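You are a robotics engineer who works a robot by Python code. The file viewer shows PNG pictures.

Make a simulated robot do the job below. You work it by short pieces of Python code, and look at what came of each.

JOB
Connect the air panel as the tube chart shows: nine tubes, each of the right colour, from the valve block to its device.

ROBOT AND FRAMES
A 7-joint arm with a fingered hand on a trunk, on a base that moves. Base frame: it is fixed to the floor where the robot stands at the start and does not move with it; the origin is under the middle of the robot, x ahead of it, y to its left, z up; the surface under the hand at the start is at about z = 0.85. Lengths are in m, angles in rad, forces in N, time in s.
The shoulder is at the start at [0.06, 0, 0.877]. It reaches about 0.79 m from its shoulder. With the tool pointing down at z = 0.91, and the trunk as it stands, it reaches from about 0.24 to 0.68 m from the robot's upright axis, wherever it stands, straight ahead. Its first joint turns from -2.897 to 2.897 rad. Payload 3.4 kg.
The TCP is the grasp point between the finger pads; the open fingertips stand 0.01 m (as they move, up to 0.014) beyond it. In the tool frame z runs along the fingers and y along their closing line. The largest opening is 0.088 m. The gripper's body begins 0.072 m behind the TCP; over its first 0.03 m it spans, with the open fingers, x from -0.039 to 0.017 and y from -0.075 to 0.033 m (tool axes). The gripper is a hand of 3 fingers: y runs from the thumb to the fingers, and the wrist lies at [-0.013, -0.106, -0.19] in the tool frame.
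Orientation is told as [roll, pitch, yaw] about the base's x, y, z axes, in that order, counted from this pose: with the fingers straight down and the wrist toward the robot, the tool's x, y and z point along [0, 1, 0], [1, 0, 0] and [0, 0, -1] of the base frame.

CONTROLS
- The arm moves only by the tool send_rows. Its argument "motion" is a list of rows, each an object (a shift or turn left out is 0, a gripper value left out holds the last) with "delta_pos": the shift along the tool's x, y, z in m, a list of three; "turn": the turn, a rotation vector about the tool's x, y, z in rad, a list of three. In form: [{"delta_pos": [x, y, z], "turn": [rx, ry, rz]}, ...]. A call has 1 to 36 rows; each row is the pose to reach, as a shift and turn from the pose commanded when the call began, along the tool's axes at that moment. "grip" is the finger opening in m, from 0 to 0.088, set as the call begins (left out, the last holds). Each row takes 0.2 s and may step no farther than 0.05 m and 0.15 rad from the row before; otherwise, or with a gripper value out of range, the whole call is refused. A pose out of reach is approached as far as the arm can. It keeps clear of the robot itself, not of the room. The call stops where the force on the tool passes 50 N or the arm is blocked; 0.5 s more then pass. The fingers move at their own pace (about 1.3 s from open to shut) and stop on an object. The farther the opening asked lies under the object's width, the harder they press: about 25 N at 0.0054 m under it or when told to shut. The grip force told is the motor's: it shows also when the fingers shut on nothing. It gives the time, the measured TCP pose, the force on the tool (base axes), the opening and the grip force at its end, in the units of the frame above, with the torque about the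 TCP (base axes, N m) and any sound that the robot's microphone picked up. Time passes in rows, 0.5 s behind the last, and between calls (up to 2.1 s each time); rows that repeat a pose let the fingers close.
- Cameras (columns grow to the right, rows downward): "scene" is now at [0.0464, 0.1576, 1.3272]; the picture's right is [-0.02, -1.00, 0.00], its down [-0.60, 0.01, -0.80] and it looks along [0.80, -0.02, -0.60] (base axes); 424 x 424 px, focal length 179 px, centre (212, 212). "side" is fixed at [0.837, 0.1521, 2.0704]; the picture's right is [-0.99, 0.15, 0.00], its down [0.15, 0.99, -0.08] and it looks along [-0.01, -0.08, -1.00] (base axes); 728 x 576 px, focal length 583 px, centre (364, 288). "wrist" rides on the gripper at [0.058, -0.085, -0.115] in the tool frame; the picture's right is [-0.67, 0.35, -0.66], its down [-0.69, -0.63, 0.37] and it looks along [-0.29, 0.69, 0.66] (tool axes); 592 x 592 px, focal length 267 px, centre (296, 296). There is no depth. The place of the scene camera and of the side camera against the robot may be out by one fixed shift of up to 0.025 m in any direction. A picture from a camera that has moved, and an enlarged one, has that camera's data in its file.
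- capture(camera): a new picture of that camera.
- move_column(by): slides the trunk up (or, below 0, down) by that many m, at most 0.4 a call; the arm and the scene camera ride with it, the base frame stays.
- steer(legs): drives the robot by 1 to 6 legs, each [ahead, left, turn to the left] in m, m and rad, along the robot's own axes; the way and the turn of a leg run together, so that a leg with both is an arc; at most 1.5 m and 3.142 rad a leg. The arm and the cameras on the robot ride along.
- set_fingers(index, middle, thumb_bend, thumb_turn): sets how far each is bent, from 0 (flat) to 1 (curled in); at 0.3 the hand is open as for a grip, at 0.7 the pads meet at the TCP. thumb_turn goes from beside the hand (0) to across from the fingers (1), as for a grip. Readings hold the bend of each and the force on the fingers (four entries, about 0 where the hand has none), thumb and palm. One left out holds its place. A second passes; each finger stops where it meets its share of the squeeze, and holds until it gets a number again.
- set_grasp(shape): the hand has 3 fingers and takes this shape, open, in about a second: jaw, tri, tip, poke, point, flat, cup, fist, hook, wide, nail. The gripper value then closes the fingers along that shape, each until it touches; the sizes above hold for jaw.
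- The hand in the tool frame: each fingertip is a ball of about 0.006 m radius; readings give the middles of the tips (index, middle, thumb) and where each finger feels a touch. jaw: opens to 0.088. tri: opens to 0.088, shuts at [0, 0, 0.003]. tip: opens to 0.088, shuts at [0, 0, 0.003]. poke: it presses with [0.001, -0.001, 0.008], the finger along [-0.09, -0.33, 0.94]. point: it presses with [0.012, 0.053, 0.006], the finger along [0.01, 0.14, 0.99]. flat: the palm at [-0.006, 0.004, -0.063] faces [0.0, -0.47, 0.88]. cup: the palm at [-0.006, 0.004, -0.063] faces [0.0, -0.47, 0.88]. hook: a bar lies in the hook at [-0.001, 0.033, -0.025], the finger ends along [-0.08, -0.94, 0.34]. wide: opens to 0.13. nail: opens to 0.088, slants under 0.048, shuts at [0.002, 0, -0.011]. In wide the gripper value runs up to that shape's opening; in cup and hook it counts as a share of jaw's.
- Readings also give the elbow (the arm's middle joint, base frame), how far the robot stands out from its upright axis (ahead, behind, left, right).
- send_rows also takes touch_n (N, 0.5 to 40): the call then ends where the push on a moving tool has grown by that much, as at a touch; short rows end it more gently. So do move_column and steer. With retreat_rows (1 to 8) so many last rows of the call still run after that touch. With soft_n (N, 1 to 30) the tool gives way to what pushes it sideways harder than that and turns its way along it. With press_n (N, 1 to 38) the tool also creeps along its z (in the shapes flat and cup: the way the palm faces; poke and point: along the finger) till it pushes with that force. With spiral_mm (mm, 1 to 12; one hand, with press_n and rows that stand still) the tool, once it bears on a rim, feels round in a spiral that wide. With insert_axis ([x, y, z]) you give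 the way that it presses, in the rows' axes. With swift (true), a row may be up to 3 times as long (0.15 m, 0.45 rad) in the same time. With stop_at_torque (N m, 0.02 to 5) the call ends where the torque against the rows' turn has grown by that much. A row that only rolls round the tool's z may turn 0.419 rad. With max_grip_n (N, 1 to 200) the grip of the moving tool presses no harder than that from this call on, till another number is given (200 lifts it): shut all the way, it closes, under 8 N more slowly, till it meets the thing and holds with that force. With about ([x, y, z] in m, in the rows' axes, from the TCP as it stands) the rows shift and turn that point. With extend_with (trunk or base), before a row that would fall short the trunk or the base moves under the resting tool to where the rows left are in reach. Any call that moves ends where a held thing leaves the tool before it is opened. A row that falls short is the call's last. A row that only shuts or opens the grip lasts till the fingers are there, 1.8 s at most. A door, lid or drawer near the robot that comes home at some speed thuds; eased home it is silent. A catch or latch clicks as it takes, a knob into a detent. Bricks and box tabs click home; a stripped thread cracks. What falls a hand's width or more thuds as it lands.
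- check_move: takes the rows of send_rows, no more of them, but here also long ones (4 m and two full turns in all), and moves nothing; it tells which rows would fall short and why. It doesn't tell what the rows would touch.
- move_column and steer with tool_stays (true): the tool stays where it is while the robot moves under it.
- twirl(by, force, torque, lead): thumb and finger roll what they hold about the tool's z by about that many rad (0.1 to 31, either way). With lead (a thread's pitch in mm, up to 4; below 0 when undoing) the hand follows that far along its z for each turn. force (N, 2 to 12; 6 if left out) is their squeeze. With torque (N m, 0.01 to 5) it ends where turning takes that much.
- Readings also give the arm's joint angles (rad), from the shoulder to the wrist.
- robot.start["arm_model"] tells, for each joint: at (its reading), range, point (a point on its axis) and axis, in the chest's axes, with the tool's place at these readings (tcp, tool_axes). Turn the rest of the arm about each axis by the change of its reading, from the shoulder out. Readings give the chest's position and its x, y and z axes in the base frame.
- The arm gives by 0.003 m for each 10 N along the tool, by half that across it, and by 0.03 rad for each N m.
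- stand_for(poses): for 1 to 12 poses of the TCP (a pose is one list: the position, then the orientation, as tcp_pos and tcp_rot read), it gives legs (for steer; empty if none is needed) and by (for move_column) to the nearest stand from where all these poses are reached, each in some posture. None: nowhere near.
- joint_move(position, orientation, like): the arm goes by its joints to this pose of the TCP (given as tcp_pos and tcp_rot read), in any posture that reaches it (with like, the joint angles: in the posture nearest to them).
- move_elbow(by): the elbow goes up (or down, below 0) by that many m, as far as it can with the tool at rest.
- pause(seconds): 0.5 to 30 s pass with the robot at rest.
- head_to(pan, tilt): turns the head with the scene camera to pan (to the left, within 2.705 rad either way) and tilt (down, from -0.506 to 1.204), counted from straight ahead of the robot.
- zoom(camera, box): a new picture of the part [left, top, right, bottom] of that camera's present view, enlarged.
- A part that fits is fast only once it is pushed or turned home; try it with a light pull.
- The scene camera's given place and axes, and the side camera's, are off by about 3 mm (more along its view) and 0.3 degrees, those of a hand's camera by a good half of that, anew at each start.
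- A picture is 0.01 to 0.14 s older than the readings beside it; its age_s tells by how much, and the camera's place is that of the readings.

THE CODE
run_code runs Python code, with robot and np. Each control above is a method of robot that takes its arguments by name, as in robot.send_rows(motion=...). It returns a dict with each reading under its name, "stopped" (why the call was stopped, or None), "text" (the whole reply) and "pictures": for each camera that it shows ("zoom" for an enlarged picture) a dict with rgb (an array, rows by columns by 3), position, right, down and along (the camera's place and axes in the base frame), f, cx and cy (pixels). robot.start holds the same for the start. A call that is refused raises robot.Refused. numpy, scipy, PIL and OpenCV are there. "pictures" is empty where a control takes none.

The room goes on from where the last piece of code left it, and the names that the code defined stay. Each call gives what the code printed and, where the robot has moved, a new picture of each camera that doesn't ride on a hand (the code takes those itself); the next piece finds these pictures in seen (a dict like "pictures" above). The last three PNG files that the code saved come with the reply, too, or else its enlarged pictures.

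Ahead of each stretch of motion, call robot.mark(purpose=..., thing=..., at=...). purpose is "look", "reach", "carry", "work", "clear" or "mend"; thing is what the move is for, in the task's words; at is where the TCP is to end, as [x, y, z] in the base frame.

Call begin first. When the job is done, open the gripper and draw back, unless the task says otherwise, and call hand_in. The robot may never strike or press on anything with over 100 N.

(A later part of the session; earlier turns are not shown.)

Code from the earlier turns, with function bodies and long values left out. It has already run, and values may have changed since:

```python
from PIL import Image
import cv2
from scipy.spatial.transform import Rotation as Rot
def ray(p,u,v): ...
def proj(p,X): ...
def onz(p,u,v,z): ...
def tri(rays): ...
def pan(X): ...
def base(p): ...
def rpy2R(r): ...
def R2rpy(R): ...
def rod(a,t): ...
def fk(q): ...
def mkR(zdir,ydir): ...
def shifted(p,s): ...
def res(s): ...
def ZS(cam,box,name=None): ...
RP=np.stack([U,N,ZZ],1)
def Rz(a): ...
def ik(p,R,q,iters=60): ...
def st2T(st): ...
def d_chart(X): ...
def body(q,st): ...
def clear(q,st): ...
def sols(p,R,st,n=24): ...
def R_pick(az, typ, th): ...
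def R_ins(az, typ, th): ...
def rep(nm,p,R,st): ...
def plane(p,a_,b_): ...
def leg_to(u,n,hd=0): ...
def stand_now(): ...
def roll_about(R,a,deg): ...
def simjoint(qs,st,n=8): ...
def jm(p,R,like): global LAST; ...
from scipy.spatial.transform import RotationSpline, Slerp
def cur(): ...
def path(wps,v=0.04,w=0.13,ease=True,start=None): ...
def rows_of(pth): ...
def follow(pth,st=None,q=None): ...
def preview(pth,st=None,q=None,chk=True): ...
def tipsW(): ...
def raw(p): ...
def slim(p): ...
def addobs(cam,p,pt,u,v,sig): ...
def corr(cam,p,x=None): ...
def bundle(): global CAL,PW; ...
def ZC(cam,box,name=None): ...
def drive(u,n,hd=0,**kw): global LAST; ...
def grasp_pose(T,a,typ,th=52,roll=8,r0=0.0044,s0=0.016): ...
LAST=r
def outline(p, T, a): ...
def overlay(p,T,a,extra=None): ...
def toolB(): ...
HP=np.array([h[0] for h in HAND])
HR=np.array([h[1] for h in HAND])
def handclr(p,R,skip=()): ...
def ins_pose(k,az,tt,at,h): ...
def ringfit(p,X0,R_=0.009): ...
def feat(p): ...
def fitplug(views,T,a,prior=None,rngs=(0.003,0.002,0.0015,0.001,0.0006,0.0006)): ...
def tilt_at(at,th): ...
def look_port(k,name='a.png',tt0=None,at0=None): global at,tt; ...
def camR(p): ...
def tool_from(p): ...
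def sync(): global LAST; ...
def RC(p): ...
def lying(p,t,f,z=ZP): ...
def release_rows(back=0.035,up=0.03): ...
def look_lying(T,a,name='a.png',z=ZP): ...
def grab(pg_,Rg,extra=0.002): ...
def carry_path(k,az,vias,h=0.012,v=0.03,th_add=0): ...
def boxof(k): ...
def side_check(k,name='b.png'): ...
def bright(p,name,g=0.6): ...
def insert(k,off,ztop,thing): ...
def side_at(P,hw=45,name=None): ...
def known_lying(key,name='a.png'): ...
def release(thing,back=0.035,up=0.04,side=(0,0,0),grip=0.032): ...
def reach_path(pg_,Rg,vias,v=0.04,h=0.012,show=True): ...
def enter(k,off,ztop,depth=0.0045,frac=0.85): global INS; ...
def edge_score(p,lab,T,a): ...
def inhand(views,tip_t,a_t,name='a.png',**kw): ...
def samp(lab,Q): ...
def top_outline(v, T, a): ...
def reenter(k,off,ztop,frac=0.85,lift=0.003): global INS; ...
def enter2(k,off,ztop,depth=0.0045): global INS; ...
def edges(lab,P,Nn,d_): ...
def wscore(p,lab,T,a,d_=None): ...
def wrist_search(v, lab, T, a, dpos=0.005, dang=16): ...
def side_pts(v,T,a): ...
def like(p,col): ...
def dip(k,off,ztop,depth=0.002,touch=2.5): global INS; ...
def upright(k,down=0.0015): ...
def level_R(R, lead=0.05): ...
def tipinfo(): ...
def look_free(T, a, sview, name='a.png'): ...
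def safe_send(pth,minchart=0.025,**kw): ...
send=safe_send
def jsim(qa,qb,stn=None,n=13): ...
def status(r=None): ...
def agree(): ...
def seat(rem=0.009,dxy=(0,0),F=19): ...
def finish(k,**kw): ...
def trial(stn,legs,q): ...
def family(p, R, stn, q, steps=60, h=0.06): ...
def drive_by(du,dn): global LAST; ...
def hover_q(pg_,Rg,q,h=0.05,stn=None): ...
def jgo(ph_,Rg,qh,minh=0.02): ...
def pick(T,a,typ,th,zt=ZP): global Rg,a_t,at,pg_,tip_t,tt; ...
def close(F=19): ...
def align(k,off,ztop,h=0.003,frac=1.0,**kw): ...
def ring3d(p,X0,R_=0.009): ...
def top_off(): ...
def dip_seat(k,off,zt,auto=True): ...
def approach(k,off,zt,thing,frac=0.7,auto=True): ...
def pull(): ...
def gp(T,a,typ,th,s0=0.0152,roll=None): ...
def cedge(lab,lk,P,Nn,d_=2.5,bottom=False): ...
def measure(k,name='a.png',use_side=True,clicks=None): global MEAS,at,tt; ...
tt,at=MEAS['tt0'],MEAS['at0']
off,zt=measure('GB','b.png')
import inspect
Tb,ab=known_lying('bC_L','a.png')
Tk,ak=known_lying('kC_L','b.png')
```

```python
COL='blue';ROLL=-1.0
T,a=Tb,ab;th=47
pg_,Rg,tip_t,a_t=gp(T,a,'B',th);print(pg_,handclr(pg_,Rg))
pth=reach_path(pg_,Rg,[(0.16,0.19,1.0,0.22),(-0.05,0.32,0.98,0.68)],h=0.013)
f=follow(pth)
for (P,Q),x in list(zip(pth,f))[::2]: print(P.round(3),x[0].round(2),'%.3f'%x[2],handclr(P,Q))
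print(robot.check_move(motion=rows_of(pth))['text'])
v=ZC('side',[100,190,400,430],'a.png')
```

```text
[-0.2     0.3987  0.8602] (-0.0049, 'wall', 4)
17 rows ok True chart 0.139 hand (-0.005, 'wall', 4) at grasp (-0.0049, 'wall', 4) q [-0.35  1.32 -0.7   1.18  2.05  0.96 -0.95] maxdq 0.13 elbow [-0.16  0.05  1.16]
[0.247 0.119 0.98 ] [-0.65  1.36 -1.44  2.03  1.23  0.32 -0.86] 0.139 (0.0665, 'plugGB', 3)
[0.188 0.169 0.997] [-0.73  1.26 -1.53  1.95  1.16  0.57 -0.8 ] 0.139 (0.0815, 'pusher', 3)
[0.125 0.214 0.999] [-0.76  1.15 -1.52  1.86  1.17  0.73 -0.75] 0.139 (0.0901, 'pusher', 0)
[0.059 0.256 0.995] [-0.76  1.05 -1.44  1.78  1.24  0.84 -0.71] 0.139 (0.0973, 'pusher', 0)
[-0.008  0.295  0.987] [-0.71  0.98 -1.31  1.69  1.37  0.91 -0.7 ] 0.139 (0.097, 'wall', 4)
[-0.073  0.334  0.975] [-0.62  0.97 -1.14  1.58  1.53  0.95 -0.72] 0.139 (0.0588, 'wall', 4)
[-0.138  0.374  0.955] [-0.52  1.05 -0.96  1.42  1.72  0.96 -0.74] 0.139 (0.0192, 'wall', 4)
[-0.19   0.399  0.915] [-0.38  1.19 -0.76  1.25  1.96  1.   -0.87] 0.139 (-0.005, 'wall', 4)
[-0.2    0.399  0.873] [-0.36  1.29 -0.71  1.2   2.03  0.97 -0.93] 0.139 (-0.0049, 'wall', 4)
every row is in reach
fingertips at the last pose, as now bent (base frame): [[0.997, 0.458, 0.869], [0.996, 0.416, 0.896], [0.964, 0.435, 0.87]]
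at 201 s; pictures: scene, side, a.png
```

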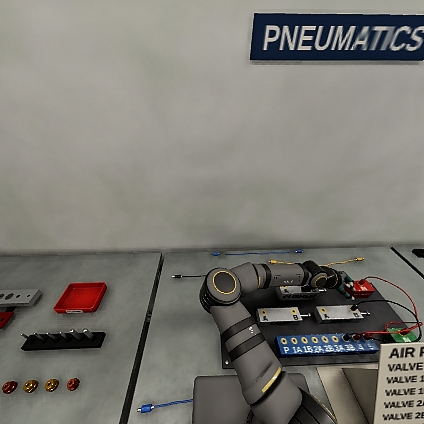

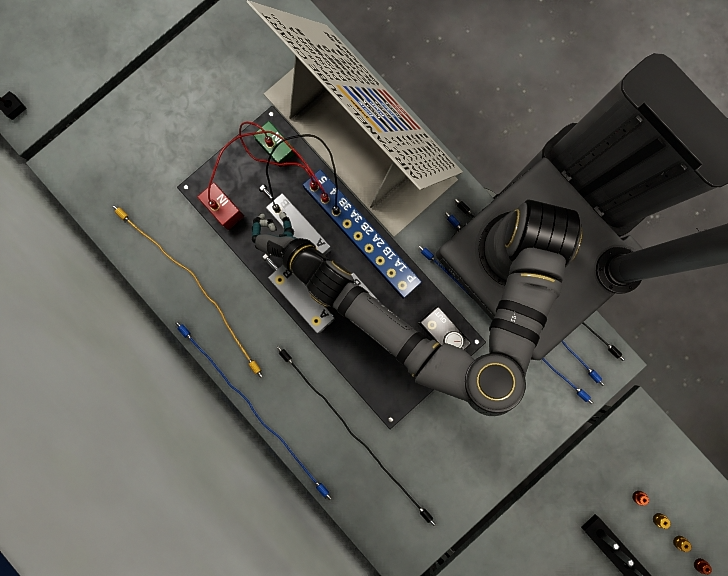

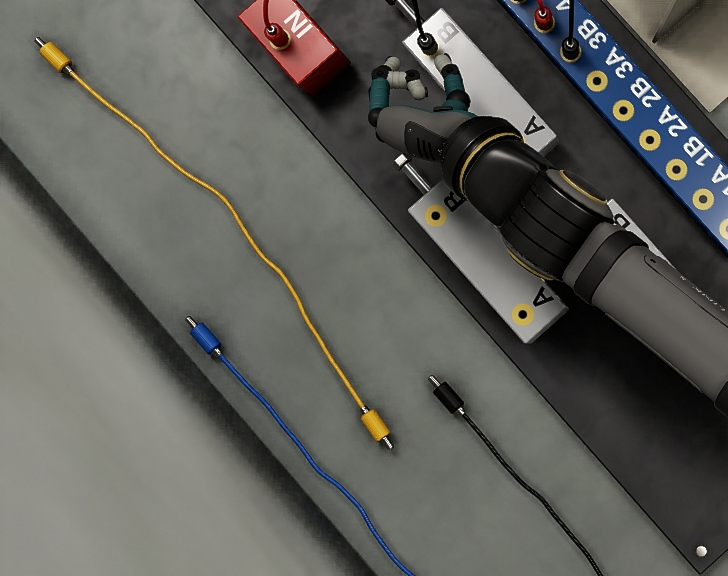

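```python
print(np.c_[HP,HR].round(4))
p,R=cur();print(p,R.round(3),LAST['fingertips'])
v=side_at(p-R[:,2]*0.03,30)
im=np.ascontiguousarray((255*(v['rgb']/255.)**0.7).astype(np.uint8))
for X,r in zip(HP,HR):
    Xb=base(p+R@X);c=proj(v,Xb);d=np.linalg.norm(Xb-np.array(v['position']));cv2.circle(im,(int(c[0]),int(c[1])),int(r*v['f']/d),(0,255,0),1)
Image.fromarray(im).save('a.png')
v2=side_at(np.array([-0.2,0.43,0.85]),60);im=np.ascontiguousarray((255*(v2['rgb']/255.)**0.6).astype(np.uint8))
for n_,col in ((0.42,(255,0,0)),(0.441,(0,255,0))):
    for u_ in np.arange(-0.35,-0.05,0.02):
        c=proj(v2,base([u_,n_,0.85]));cv2.circle(im,(int(c[0]),int(c[1])),2,col,-1)
Image.fromarray(im).save('b.png')
print(pan(v2['position']))
v3=ZC('scene',[190,235,260,285],'c.png')
```

```text
[[ 0.    -0.022 -0.012  0.009]
 [ 0.    -0.032 -0.03   0.012]
 [-0.003 -0.028 -0.052  0.017]
 [ 0.     0.026 -0.008  0.008]
 [ 0.002  0.038 -0.024  0.009]
 [ 0.003  0.027 -0.045  0.009]
 [-0.011  0.03  -0.035  0.009]
 [-0.008  0.    -0.03   0.008]
 [-0.006  0.008 -0.066  0.02 ]
 [-0.008 -0.012 -0.082  0.026]
 [-0.011 -0.035 -0.098  0.029]
 [-0.013 -0.056 -0.123  0.035]
 [-0.013 -0.08  -0.155  0.036]
 [-0.013 -0.106 -0.19   0.045]
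 [ 0.062 -0.094 -0.124  0.019]
 [ 0.035 -0.075 -0.128  0.01 ]
 [ 0.03  -0.092 -0.15   0.008]]
[0.2606 0.1064 0.9747] [[-0.452  0.62   0.642]
 [ 0.39   0.784 -0.482]
 [-0.802  0.032 -0.596]] [[-0.0002, 0.0194, 0.0028], [-0.0074, -0.0034, -0.0399], [0.0003, -0.0199, 0.0024]]
[-0.0187  0.1227  2.0748]
at 201 s; pictures: a.png, b.png, c.png
```

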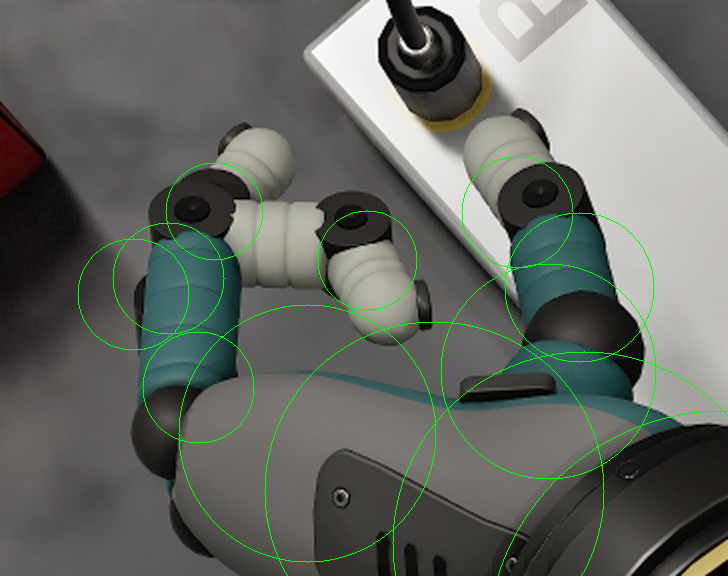

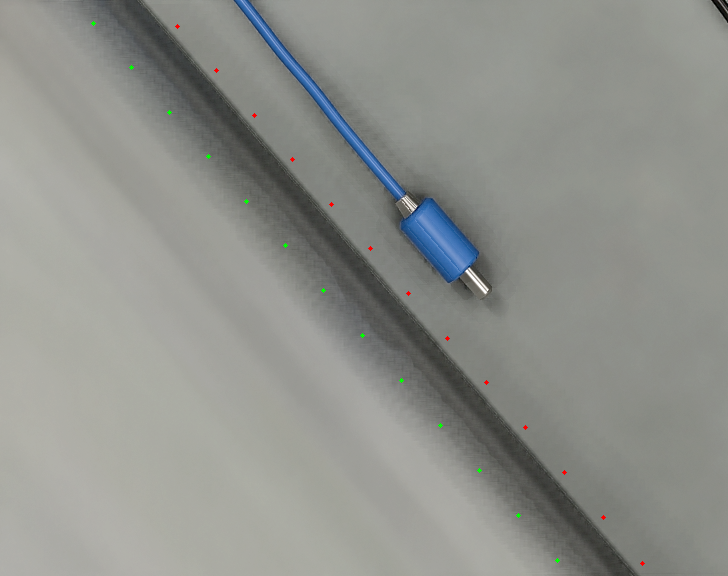

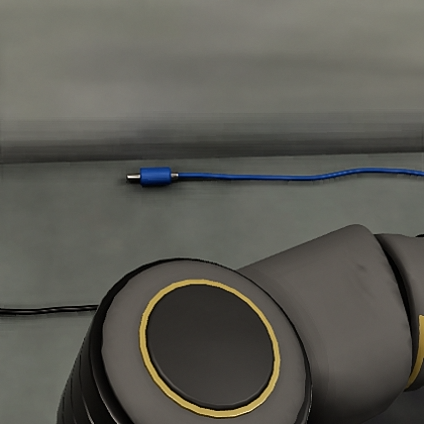

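```python
HP[4]=[0.002,0.0295,-0.024];HP[6]=[-0.011,0.0275,-0.035]
ROLL=1.5
pg_,Rg,tip_t,a_t=gp(T,a,'B',th);print(pg_,handclr(pg_,Rg))
p,R=cur();sl=Slerp([0,1],Rot.from_matrix([R,Rg]))
pth=path([(np.array([0.16,0.19,1.0]),sl(0.22).as_matrix()),(np.array([-0.05,0.315,0.98]),sl(0.68).as_matrix()),(pg_+[0.012,-0.012,0.055],Rg),(pg_+[0,-0.001,0.014],Rg)])
preview(pth,chk=False);print(min(handclr(*x) for x in pth))
robot.mark(purpose='reach',thing='blue tube for VALVE 3A',at=list(base(pg_)))
send(pth,grip=0.027)
Tw,aw=look_lying(T,a)
p,R=cur();v=side_at(p,40,'b.png')
```

```text
[-0.2     0.3986  0.8602] (0.0045, 'wall', 4)
17 rows; ok True min clr 0.139 end q [-0.37  1.27 -0.7   1.24  2.09  0.97 -1.02] max dq 0.13
(0.0055, 'wall', 4)
t 205.0 | tcp [-0.2008  0.401   0.873 ] F [ 0.2  0.2 -0.1] w 0.0279 gf 0.2 q [-0.36  1.28 -0.7   1.21  2.08  0.96 -1.  ] chest 1.117 clr 0.138
wrist fit [-0.2244  0.3997  0.8575] d [ 0.0023  0.0009 -0.    ] az 179.6 [-1.      0.0069  0.0002]
at 205 s; pictures: scene, side, a.png, b.png
```

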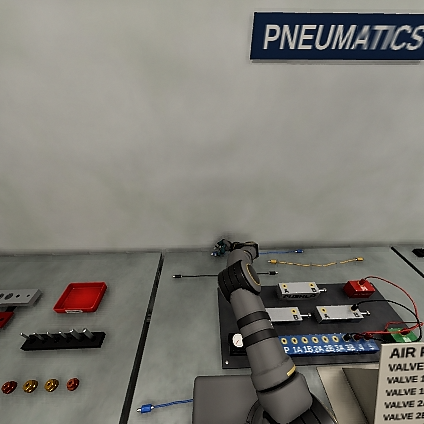

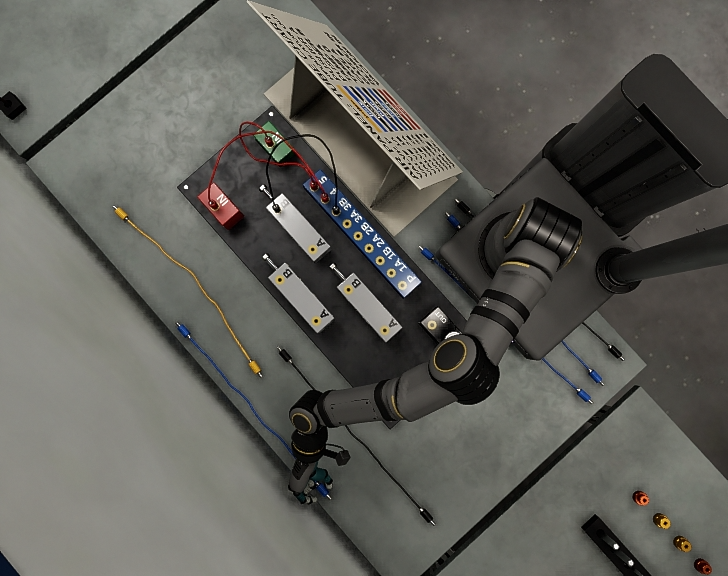

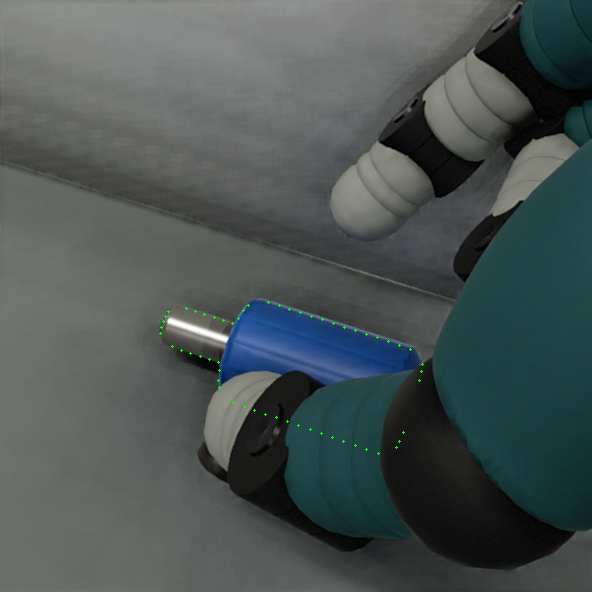

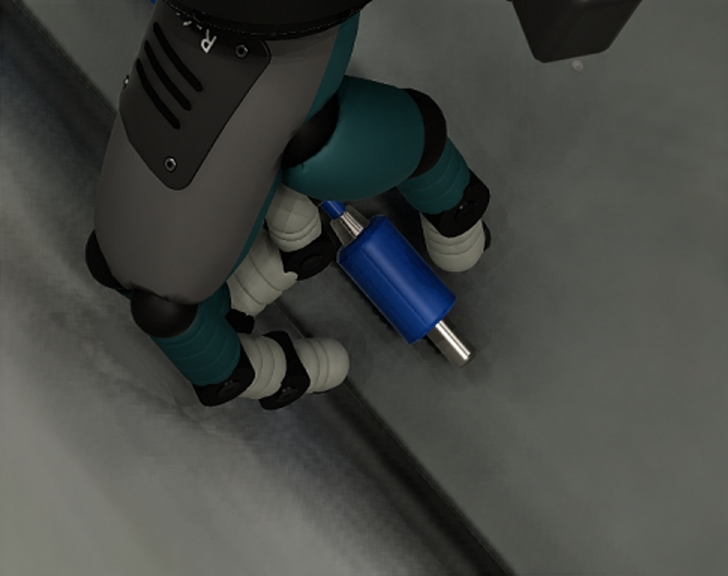

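```python
ROLL=0.5
ok=pick((T+Tw)/2,a,'B',th);print(ok,tt,at)
tipinfo()
pth=carry_path('3A',-50,[(-0.19,0.385,0.90,0.03),(-0.08,0.27,0.985,0.35),(0.08,0.10,1.0,0.78)],th_add=3)
f=follow(pth)
for (P,Q),x in list(zip(pth,f))[::3]: print(P.round(3),x[0].round(2),'%.3f'%x[2],handclr(P,Q))
```

```text
t 206.8 | tcp [-0.1988  0.3973  0.8598] F [0.5 0.5 1.4] w 0.0254 gf 0.1 q [-0.35  1.31 -0.68  1.2   2.08  0.96 -1.  ] chest 1.117 clr 0.138
   > stopped in row 6: the force on the tool changed by as much as was asked; the commanded pose now lies on the ro
tips z [np.float64(0.8581), np.float64(0.8587)]
t 208.8 | tcp [-0.1993  0.3974  0.8602] F [ 0.3 -0.3  0. ] w 0.0078 gf 8.9 q [-0.35  1.31 -0.68  1.2   2.08  0.96 -1.  ] chest 1.117 clr 0.138
   > mean force: [0.04, 0.05, 0.57]
[[-0.0002, 0.0106, 0.0043], [-0.0067, -0.0038, -0.0483], [0.0024, -0.0115, 0.0017]]
BAD GRIP
False [0.0194 0.0002 0.0201] [0.7691 0.0078 0.6391]
   thumb-index dz 0.0036 mid y -0.0004 mid [-0.2025  0.3961  0.8587]
3A -50 23 rows ok True chart 0.098 hand (0.0168, 'plug3B', 3) seat (0.0135, 'tamp', 14) q [-1.    1.51 -1.23  2.38  0.99  0.34 -0.26] maxdq 0.13
[-0.197  0.394  0.874] [-0.38  1.26 -0.7   1.26  2.05  0.96 -0.98] 0.138 (0.0091, 'wall', 4)
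[-0.16   0.353  0.94 ] [-0.59  0.98 -0.91  1.57  1.76  0.89 -0.81] 0.138 (0.049, 'wall', 4)
[-0.105  0.296  0.977] [-0.8   0.84 -1.17  1.78  1.43  0.84 -0.65] 0.138 (0.1051, 'wall', 4)
[-0.045  0.233  0.991] [-1.02  0.85 -1.42  1.95  1.15  0.81 -0.51] 0.138 (0.1231, 'pusher', 3)
[0.015 0.17  0.997] [-1.14  0.97 -1.6   2.1   0.97  0.79 -0.45] 0.138 (0.0803, 'pusher', 3)
[0.075 0.106 1.   ] [-1.17  1.14 -1.66  2.24  0.86  0.72 -0.43] 0.138 (0.0836, 'pusher', 3)
[0.133 0.041 0.99 ] [-1.11  1.24 -1.61  2.39  0.85  0.54 -0.47] 0.131 (0.0879, 'gate', 3)
[0.166 0.004 0.943] [-1.03  1.46 -1.36  2.42  0.93  0.38 -0.32] 0.105 (0.0228, 'plug3B', 3)
at 209 s; pictures: scene, side
```

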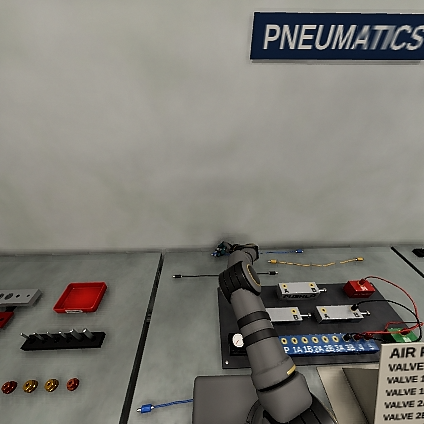

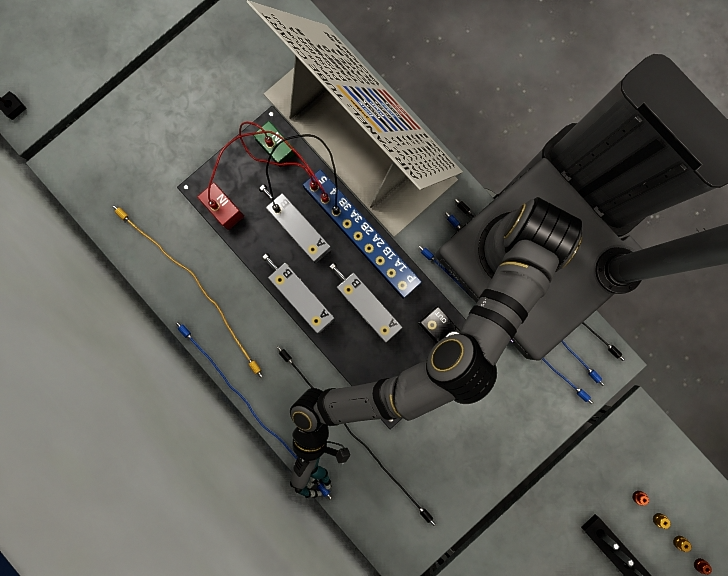

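```python
v=ZC('wrist',[215,295,335,415]);bright(v,'a.png',0.7)
p,R=cur();vs=side_at(p,24);bright(vs,'b.png',0.7)
print(LAST['text'])
```

```text
time: 208.8
tcp_pos: [0.979, 0.4441, 0.8602]
tcp_rot: [0.75, -0.004, 0.572]
contact_force: [-0.1, -0.4, 0.0]
mean force: [0.04, 0.05, 0.57]
wrist_torque: [0.03, 0.02, -0.02]
gripper_width: 0.0078
grasp_force: 8.9
shape: tip
bend: [0.63, 1.0, 0.66, 1.0]
finger forces: [8.5, 0.0, 0.0, 0.0, 8.4, 0.0]
fingertips: [[-0.0002, 0.0106, 0.0043], [-0.0067, -0.0038, -0.0483], [0.0024, -0.0115, 0.0017]]
touch: [[0.0004, 0.0079, 0.0038], -, [0.0011, -0.0068, 0.0028]]
joint angles: [-0.351, 1.306, -0.684, 1.204, 2.075, 0.962, -0.997]
elbow: [0.7042, 0.2209, 1.1626]
joints allow a turn about the tool's z of: [1.396, -0.698]
trunk travel left (down, up): [-0.591, -0.001]
robot x, y, heading: [0.4799, -0.006, 0.566]
stands out: [0.695, 0.267, 0.268, 0.273]
chest position: [0.4816, -0.0023, 1.1173]
chest axes: [[0.8437, 0.5368, -0.0002], [-0.5368, 0.8437, -0.0007], [-0.0002, 0.0007, 1.0]]
head pan, tilt: [-0.021, 0.639]
stops so far: 1
at 209 s; pictures: a.png, b.png
```

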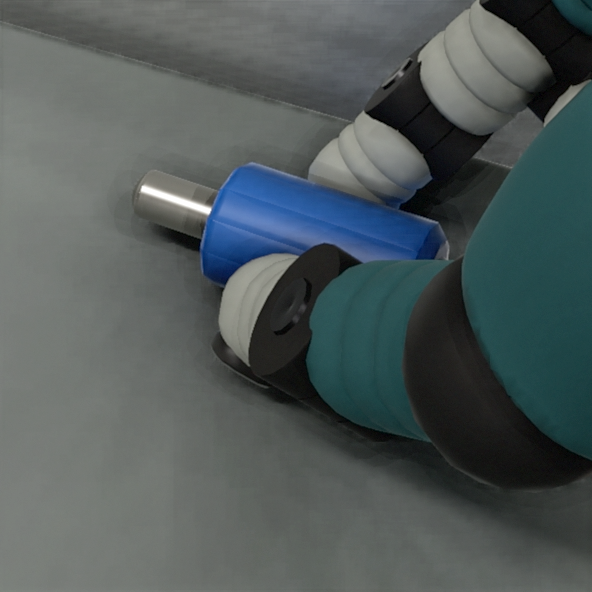

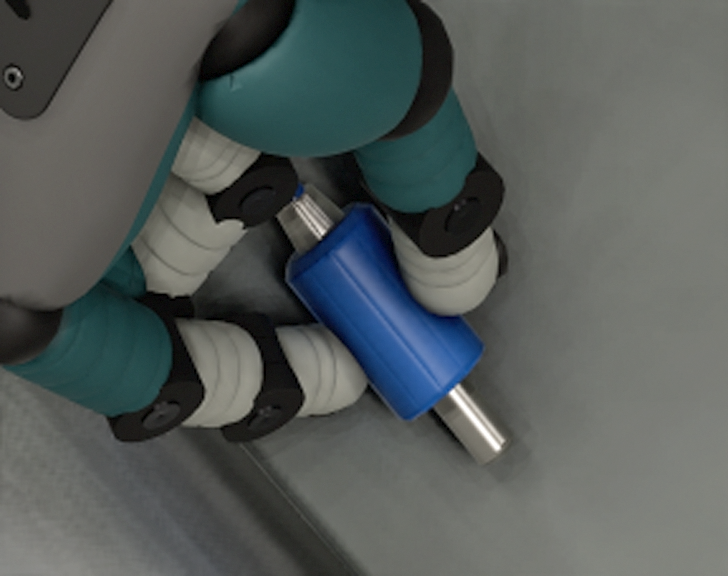

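```python
v=ZC('wrist',[225,305,325,405]);tt,at=inhand([v],tip_t,a_t);print(tt,at)
pth=carry_path('3A',-50,[(-0.19,0.385,0.90,0.03),(-0.08,0.27,0.985,0.35),(0.08,0.10,1.0,0.78)],th_add=3)
robot.mark(purpose='carry',thing='blue tube to VALVE 3A',at=list(base(pth[-1][0])))
send(pth);tipinfo()
off,zt=measure('3A')
```

```text
score 10.7 tip_t [0.0179 0.0017 0.0191] a_t [0.6898 0.0596 0.7216] theta 43.7 tip(panel) [-0.2258  0.3984  0.8584] axis [-0.9963  0.0675 -0.054 ]
[0.0179 0.0017 0.0191] [0.6898 0.0596 0.7216]
3A -50 23 rows ok True chart 0.091 hand (0.0128, 'plug3B', 3) seat (0.0107, 'plug3B', 3) q [-0.89  1.3  -1.24  2.41  1.05  0.25 -0.45] maxdq 0.11
t 212.9 | tcp [0.0699 0.1113 1.0014] F [0.2 0.3 0.7] w 0.0 gf 7.5 q [-1.13  1.04 -1.68  2.22  0.91  0.74 -0.5 ] chest 1.118 clr 0.139
   > stopped in row 18: the held thing left the tool; the commanded pose is now the measured one
   thumb-index dz 0.0040 mid y -0.0008 mid [0.0696 0.1093 0.9989]
wrist only: score 8.9 ring-tip [ 0.1057 -0.1079 -0.0894] axis [-0.6518  0.1039 -0.7513]
side: top score 0.01 depth 0.0008 lateral 0.0041; bottom score 0.02 dd -0.0016
joint: ring-tip [ 0.1068 -0.108  -0.0904] axis [-0.6959  0.1082 -0.7099] theta 63.2 ring [0.1675 0.0006 0.8929] ft [[0.0009, 0.0047, 0.0041], [-0.0005, -0.0063, 0.0024]]
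at 213 s; pictures: scene, side, a.png
```

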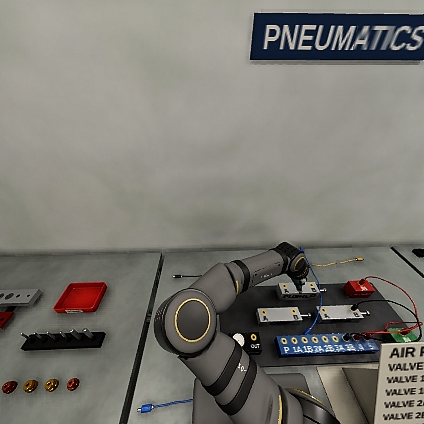

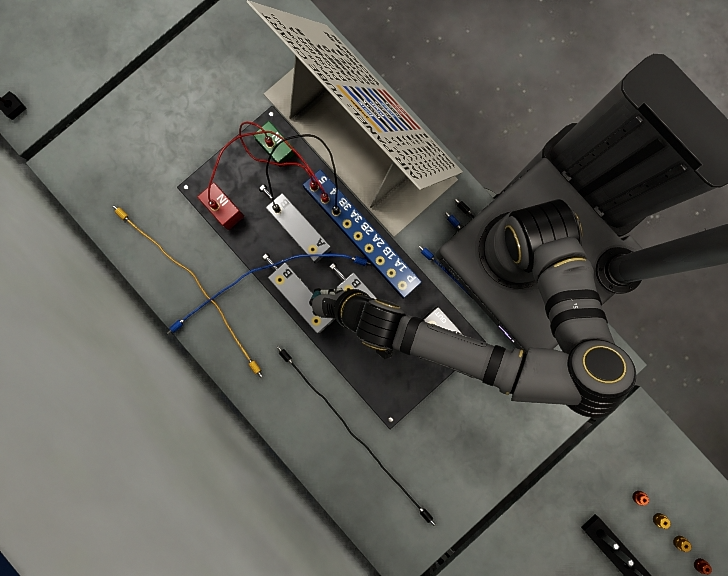

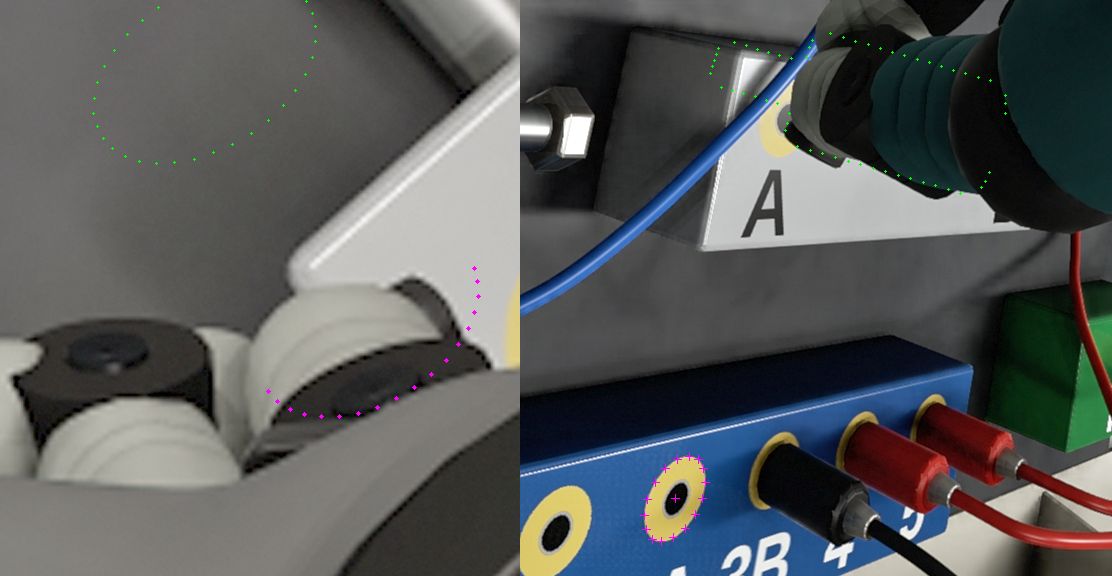

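```python
v=ZC('side',[300,215,400,295],'a.png')
v2=ZC('side',[150,280,250,360],'b.png')
v3=ZC('scene',[270,290,350,370],'c.png')
print(LAST['text'])
```

```text
time: 212.9
tcp_pos: [0.8874, 0.062, 1.0014]
tcp_rot: [-0.425, 0.176, -0.089]
contact_force: [0.4, 0.0, 0.7]
wrist_torque: [-0.03, -0.02, 0.02]
gripper_width: 0.0
grasp_force: 7.5
shape: tip
bend: [0.68, 0.93, 0.7, 1.0]
finger forces: [0.0, 0.0, 0.1, 0.0, 0.0, 0.1]
fingertips: [[0.0009, 0.0047, 0.0041], [-0.0067, -0.0027, -0.0402], [-0.0005, -0.0063, 0.0024]]
joint angles: [-1.126, 1.042, -1.676, 2.224, 0.911, 0.744, -0.497]
elbow: [0.5365, 0.2524, 1.2527]
joints allow a turn about the tool's z of: [2.793, -3.316]
trunk travel left (down, up): [-0.592, -0.002]
robot x, y, heading: [0.4799, -0.006, 0.566]
stands out: [0.439, 0.267, 0.268, 0.273]
chest position: [0.4811, -0.0025, 1.1177]
chest axes: [[0.8437, 0.5368, 0.0002], [-0.5368, 0.8437, -0.0008], [-0.0006, 0.0005, 1.0]]
head pan, tilt: [-0.021, 0.639]
stops so far: 1
stopped in row 18: the held thing left the tool; the commanded pose is now the measured one
at 213 s; pictures: a.png, b.png, c.png
```

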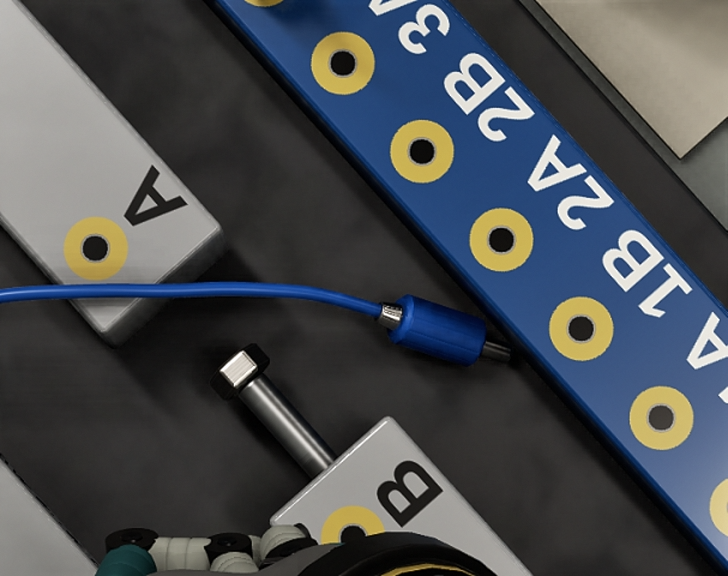

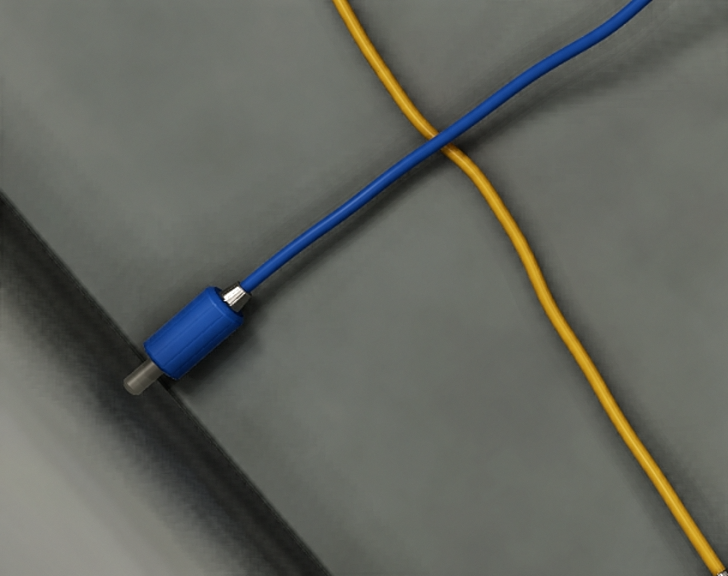

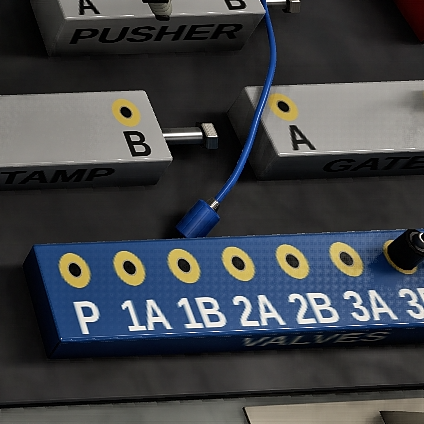

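```python
w=ZC('wrist',[0,0,592,592],'c.png')
U_=tri([ray(v,381,311),ray(v3,220,200)]);print('ferrule end',pan(U_[0]),U_[1])
B_=tri([ray(v,481,347),ray(v3,187,231)]);print('sleeve front',pan(B_[0]),B_[1])
print('tip on plate',pan(onz(v,511,353,0.861)))
TR,aR=lying(v2,(129,388),(247,287));Image.fromarray(overlay(v2,base(TR),RP@aR)).save('b.png')
```

```text
ferrule end [0.1107 0.0377 0.8844] [np.float64(0.0015029504061697804), np.float64(0.0015029504061697843)]
sleeve front [0.0844 0.023  0.8779] [np.float64(0.001199582471068389), np.float64(0.0011995824710683643)]
tip on plate [0.0778 0.0171 0.861 ]
clicks [0.2505 0.4293 0.8575] len 0.0443 az 89.3 | fit [0.2502 0.4295 0.8575] az 90.0
at 213 s; pictures: c.png, b.png
```

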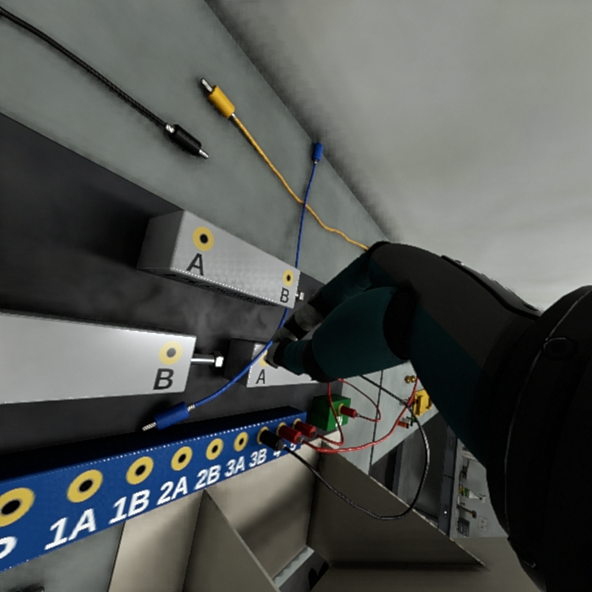

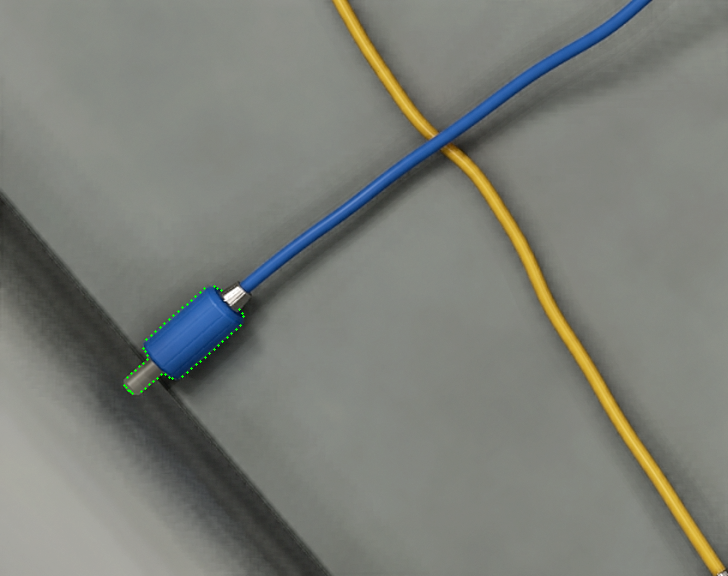

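```python
w2=ZC('wrist',[125,370,215,460],'c.png')
def wpx(x,y): return ((x-125)*592/90,(y-370)*592/90)
Tt=tri([ray(v,511,353),ray(w2,*wpx(142.5,428.5))]);Ff=tri([ray(v,381,311),ray(w2,*wpx(194,406.5))])
print(pan(Tt[0]),Tt[1],pan(Ff[0]),Ff[1],np.linalg.norm(Tt[0]-Ff[0]))
a0=Tt[0]-Ff[0];a0/=np.linalg.norm(a0)
TL,aL=fitplug([v,w2],Tt[0],a0)
Image.fromarray(overlay(v,TL,aL)).save('a.png');Image.fromarray(overlay(w2,TL,aL)).save('b.png')
TL,aL=pan(TL),RP.T@aL;print(TL,aL,np.degrees(np.arctan2(aL[1],aL[0])),np.degrees(np.arcsin(aL[2])))
for typ in 'BA':
  for th_ in (35,42,48,55,62):
    print(typ,th_,[ (r_,handclr(*gp(TL,aL,typ,th_,roll=r_)[:2])) for r_ in (-30,-20,-10,0,10)])
```

```text
[0.0779 0.017  0.8597] [np.float64(7.969835081492031e-05), np.float64(7.969835081483414e-05)] [0.11   0.0382 0.8799] [np.float64(0.00018609440524756474), np.float64(0.00018609440524785297)] 0.04343067480432759
[0.0784 0.0177 0.8581] [-0.7242 -0.4795 -0.4956] -146.4896779844626 -29.708389305226103
B 35 [(-30, (-0.0089, 'rodT', 6)), (-20, (-0.0068, 'valve', 0)), (-10, (-0.0081, 'valve', 0)), (0, (-0.0087, 'valve', 0)), (10, (-0.0088, 'valve', 1))]
B 42 [(-30, (-0.0066, 'rodT', 6)), (-20, (-0.0072, 'valve', 0)), (-10, (-0.0087, 'valve', 0)), (0, (-0.009, 'valve', 0)), (10, (-0.009, 'valve', 0))]
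B 48 [(-30, (-0.0056, 'tamp', 4)), (-20, (-0.0076, 'valve', 0)), (-10, (-0.009, 'valve', 0)), (0, (-0.009, 'valve', 0)), (10, (-0.009, 'valve', 0))]
B 55 [(-30, (-0.0084, 'tamp', 4)), (-20, (-0.009, 'tamp', 4)), (-10, (-0.009, 'valve', 0)), (0, (-0.009, 'valve', 0)), (10, (-0.009, 'valve', 0))]
B 62 [(-30, (-0.009, 'tamp', 4)), (-20, (-0.009, 'tamp', 4)), (-10, (-0.009, 'valve', 0)), (0, (-0.009, 'valve', 0)), (10, (-0.0119, 'chart', 13))]
A 35 [(-30, (-0.009, 'valve', 4)), (-20, (-0.009, 'valve', 4)), (-10, (-0.009, 'valve', 4)), (0, (-0.008, 'valve', 3)), (10, (-0.008, 'valve', 3))]
A 42 [(-30, (-0.009, 'valve', 4)), (-20, (-0.009, 'valve', 4)), (-10, (-0.009, 'valve', 4)), (0, (-0.008, 'valve', 3)), (10, (-0.008, 'valve', 3))]
A 48 [(-30, (-0.009, 'valve', 4)), (-20, (-0.009, 'valve', 4)), (-10, (-0.009, 'valve', 4)), (0, (-0.008, 'valve', 3)), (10, (-0.0104, 'tamp', 1))]
A 55 [(-30, (-0.009, 'valve', 4)), (-20, (-0.009, 'valve', 4)), (-10, (-0.0088, 'valve', 4)), (0, (-0.008, 'valve', 3)), (10, (-0.012, 'tamp', 1))]
A 62 [(-30, (-0.009, 'valve', 4)), (-20, (-0.009, 'valve', 4)), (-10, (-0.0085, 'valve', 4)), (0, (-0.008, 'valve', 3)), (10, (-0.012, 'tamp', 1))]
at 213 s; pictures: c.png, a.png, b.png
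```

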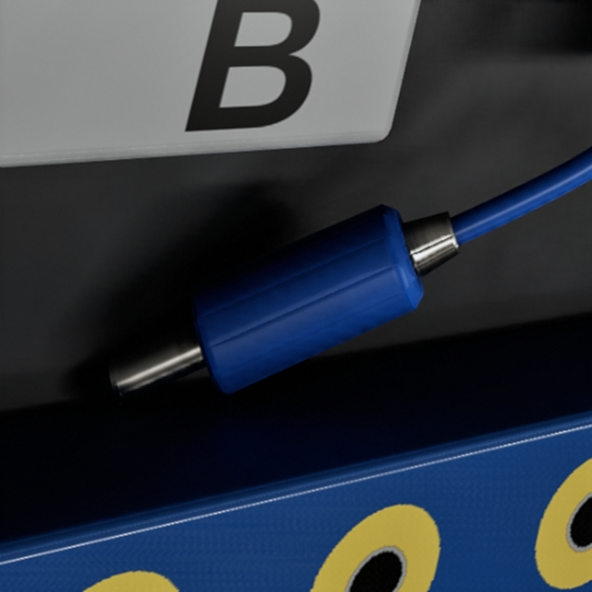

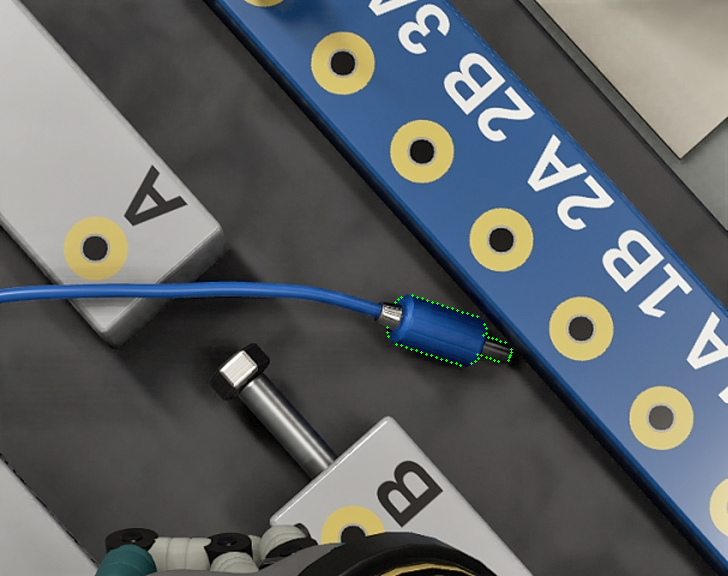

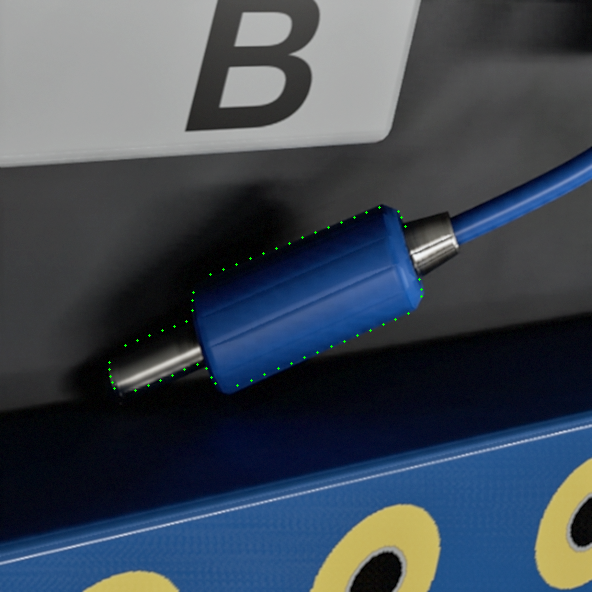

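```python
ROLL=-1.0
T,a=TR,aR
for th in (42,45,48):
    pg_,Rg,tip_t,a_t=gp(T,a,'B',th);print(th,pg_,handclr(pg_,Rg),'wrist dist',np.linalg.norm(pg_+Rg@[-0.013,-0.106,-0.19]-[-0.097,-0.204,1.117]))
    pth=reach_path(pg_,Rg,[(0.15,0.25,0.995,0.5)],h=0.013)
    print(robot.check_move(motion=rows_of(pth+[(pg_-[0,0,0.003],Rg)]))['text'])
```

```text
42 [0.2502 0.4028 0.8602] (0.0271, 'table', 3) wrist dist 0.5355968515766374
15 rows ok True chart 0.112 hand (0.0361, 'wall', 3) at grasp (0.0271, 'table', 3) q [ 0.03  1.52 -0.94  0.99  1.97  0.14  0.2 ] maxdq 0.13 elbow [-0.06  0.06  1.11]
every row is in reach
fingertips at the last pose, as now bent (base frame): [[1.237, 0.069, 0.859], [1.201, 0.054, 0.881], [1.231, 0.076, 0.857]]
45 [0.2502 0.4028 0.8602] (0.0274, 'table', 3) wrist dist 0.5391866669984567
15 rows ok True chart 0.114 hand (0.0358, 'wall', 3) at grasp (0.0274, 'table', 3) q [ 0.01  1.57 -1.05  0.96  1.64  0.22  0.6 ] maxdq 0.13 elbow [-0.06  0.06  1.1 ]
every row is in reach
fingertips at the last pose, as now bent (base frame): [[1.237, 0.069, 0.859], [1.202, 0.054, 0.883], [1.23, 0.076, 0.857]]
48 [0.2502 0.4028 0.8602] (0.0277, 'table', 3) wrist dist 0.5433507582084086
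15 rows ok True chart 0.115 hand (0.0355, 'wall', 3) at grasp (0.0277, 'table', 3) q [-0.    1.62 -1.18  0.91  1.52  0.31  0.81] maxdq 0.17 elbow [-0.06  0.06  1.09]
every row is in reach
fingertips at the last pose, as now bent (base frame): [[1.237, 0.069, 0.858], [1.203, 0.055, 0.884], [1.23, 0.076, 0.857]]
at 213 s; pictures: scene, side
```

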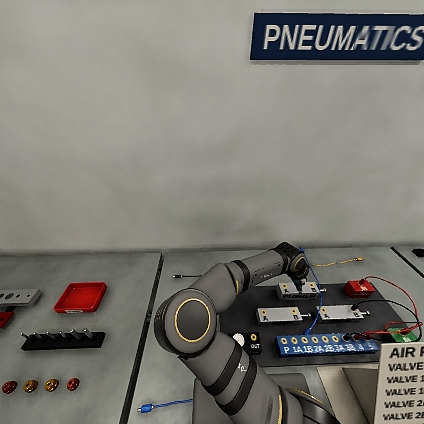

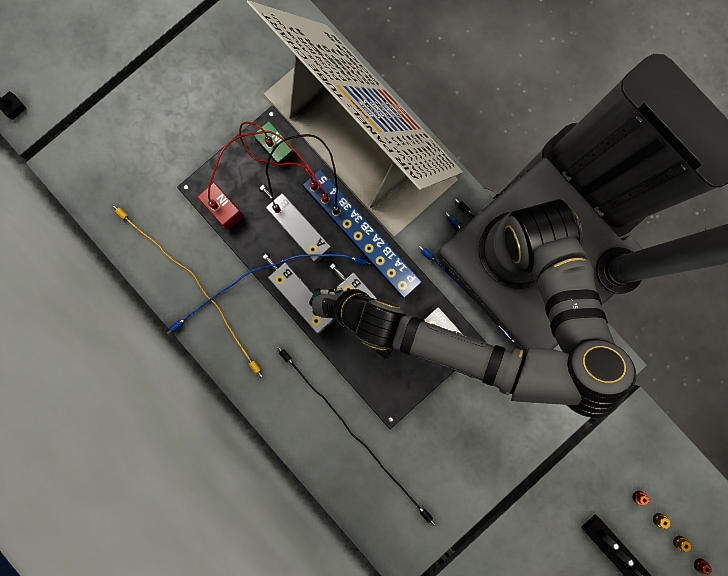

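```python
th=46
pg_,Rg,tip_t,a_t=gp(T,a,'B',th)
pth=reach_path(pg_,Rg,[(0.15,0.25,0.995,0.5)],h=0.013)
robot.mark(purpose='mend',thing='blue tube for VALVE 3A, by its other plug',at=list(base(pg_)))
send(pth,grip=0.028)
Tw,aw=look_lying(T,a)
p,R=cur();v=side_at(p,30,'b.png');print(LAST['fingertips'],tipsW())
```

```text
15 rows ok True chart 0.115 hand (0.0357, 'wall', 3) at grasp (0.0275, 'table', 3) q [ 0.    1.59 -1.1   0.94  1.59  0.25  0.69] maxdq 0.15 elbow [-0.06  0.06  1.1 ]
t 216.7 | tcp [0.2524 0.4032 0.8755] F [-0.6  0.2  0.3] w 0.0282 gf 0.1 q [ 0.    1.57 -1.12  0.95  1.57  0.28  0.7 ] chest 1.120 clr 0.114
wrist fit [0.2515 0.4295 0.8575] d [ 0.0014  0.     -0.    ] az 89.5 [0.0096 0.9999 0.0043]
[[-0.0005, 0.0206, 0.0033], [-0.007, -0.0024, -0.0396], [0.0002, -0.0212, 0.0029]] [[1.2446 0.0534 0.8711]
 [1.2034 0.0532 0.8978]
 [1.2217 0.0884 0.8726]]
at 217 s; pictures: scene, side, a.png, b.png
```

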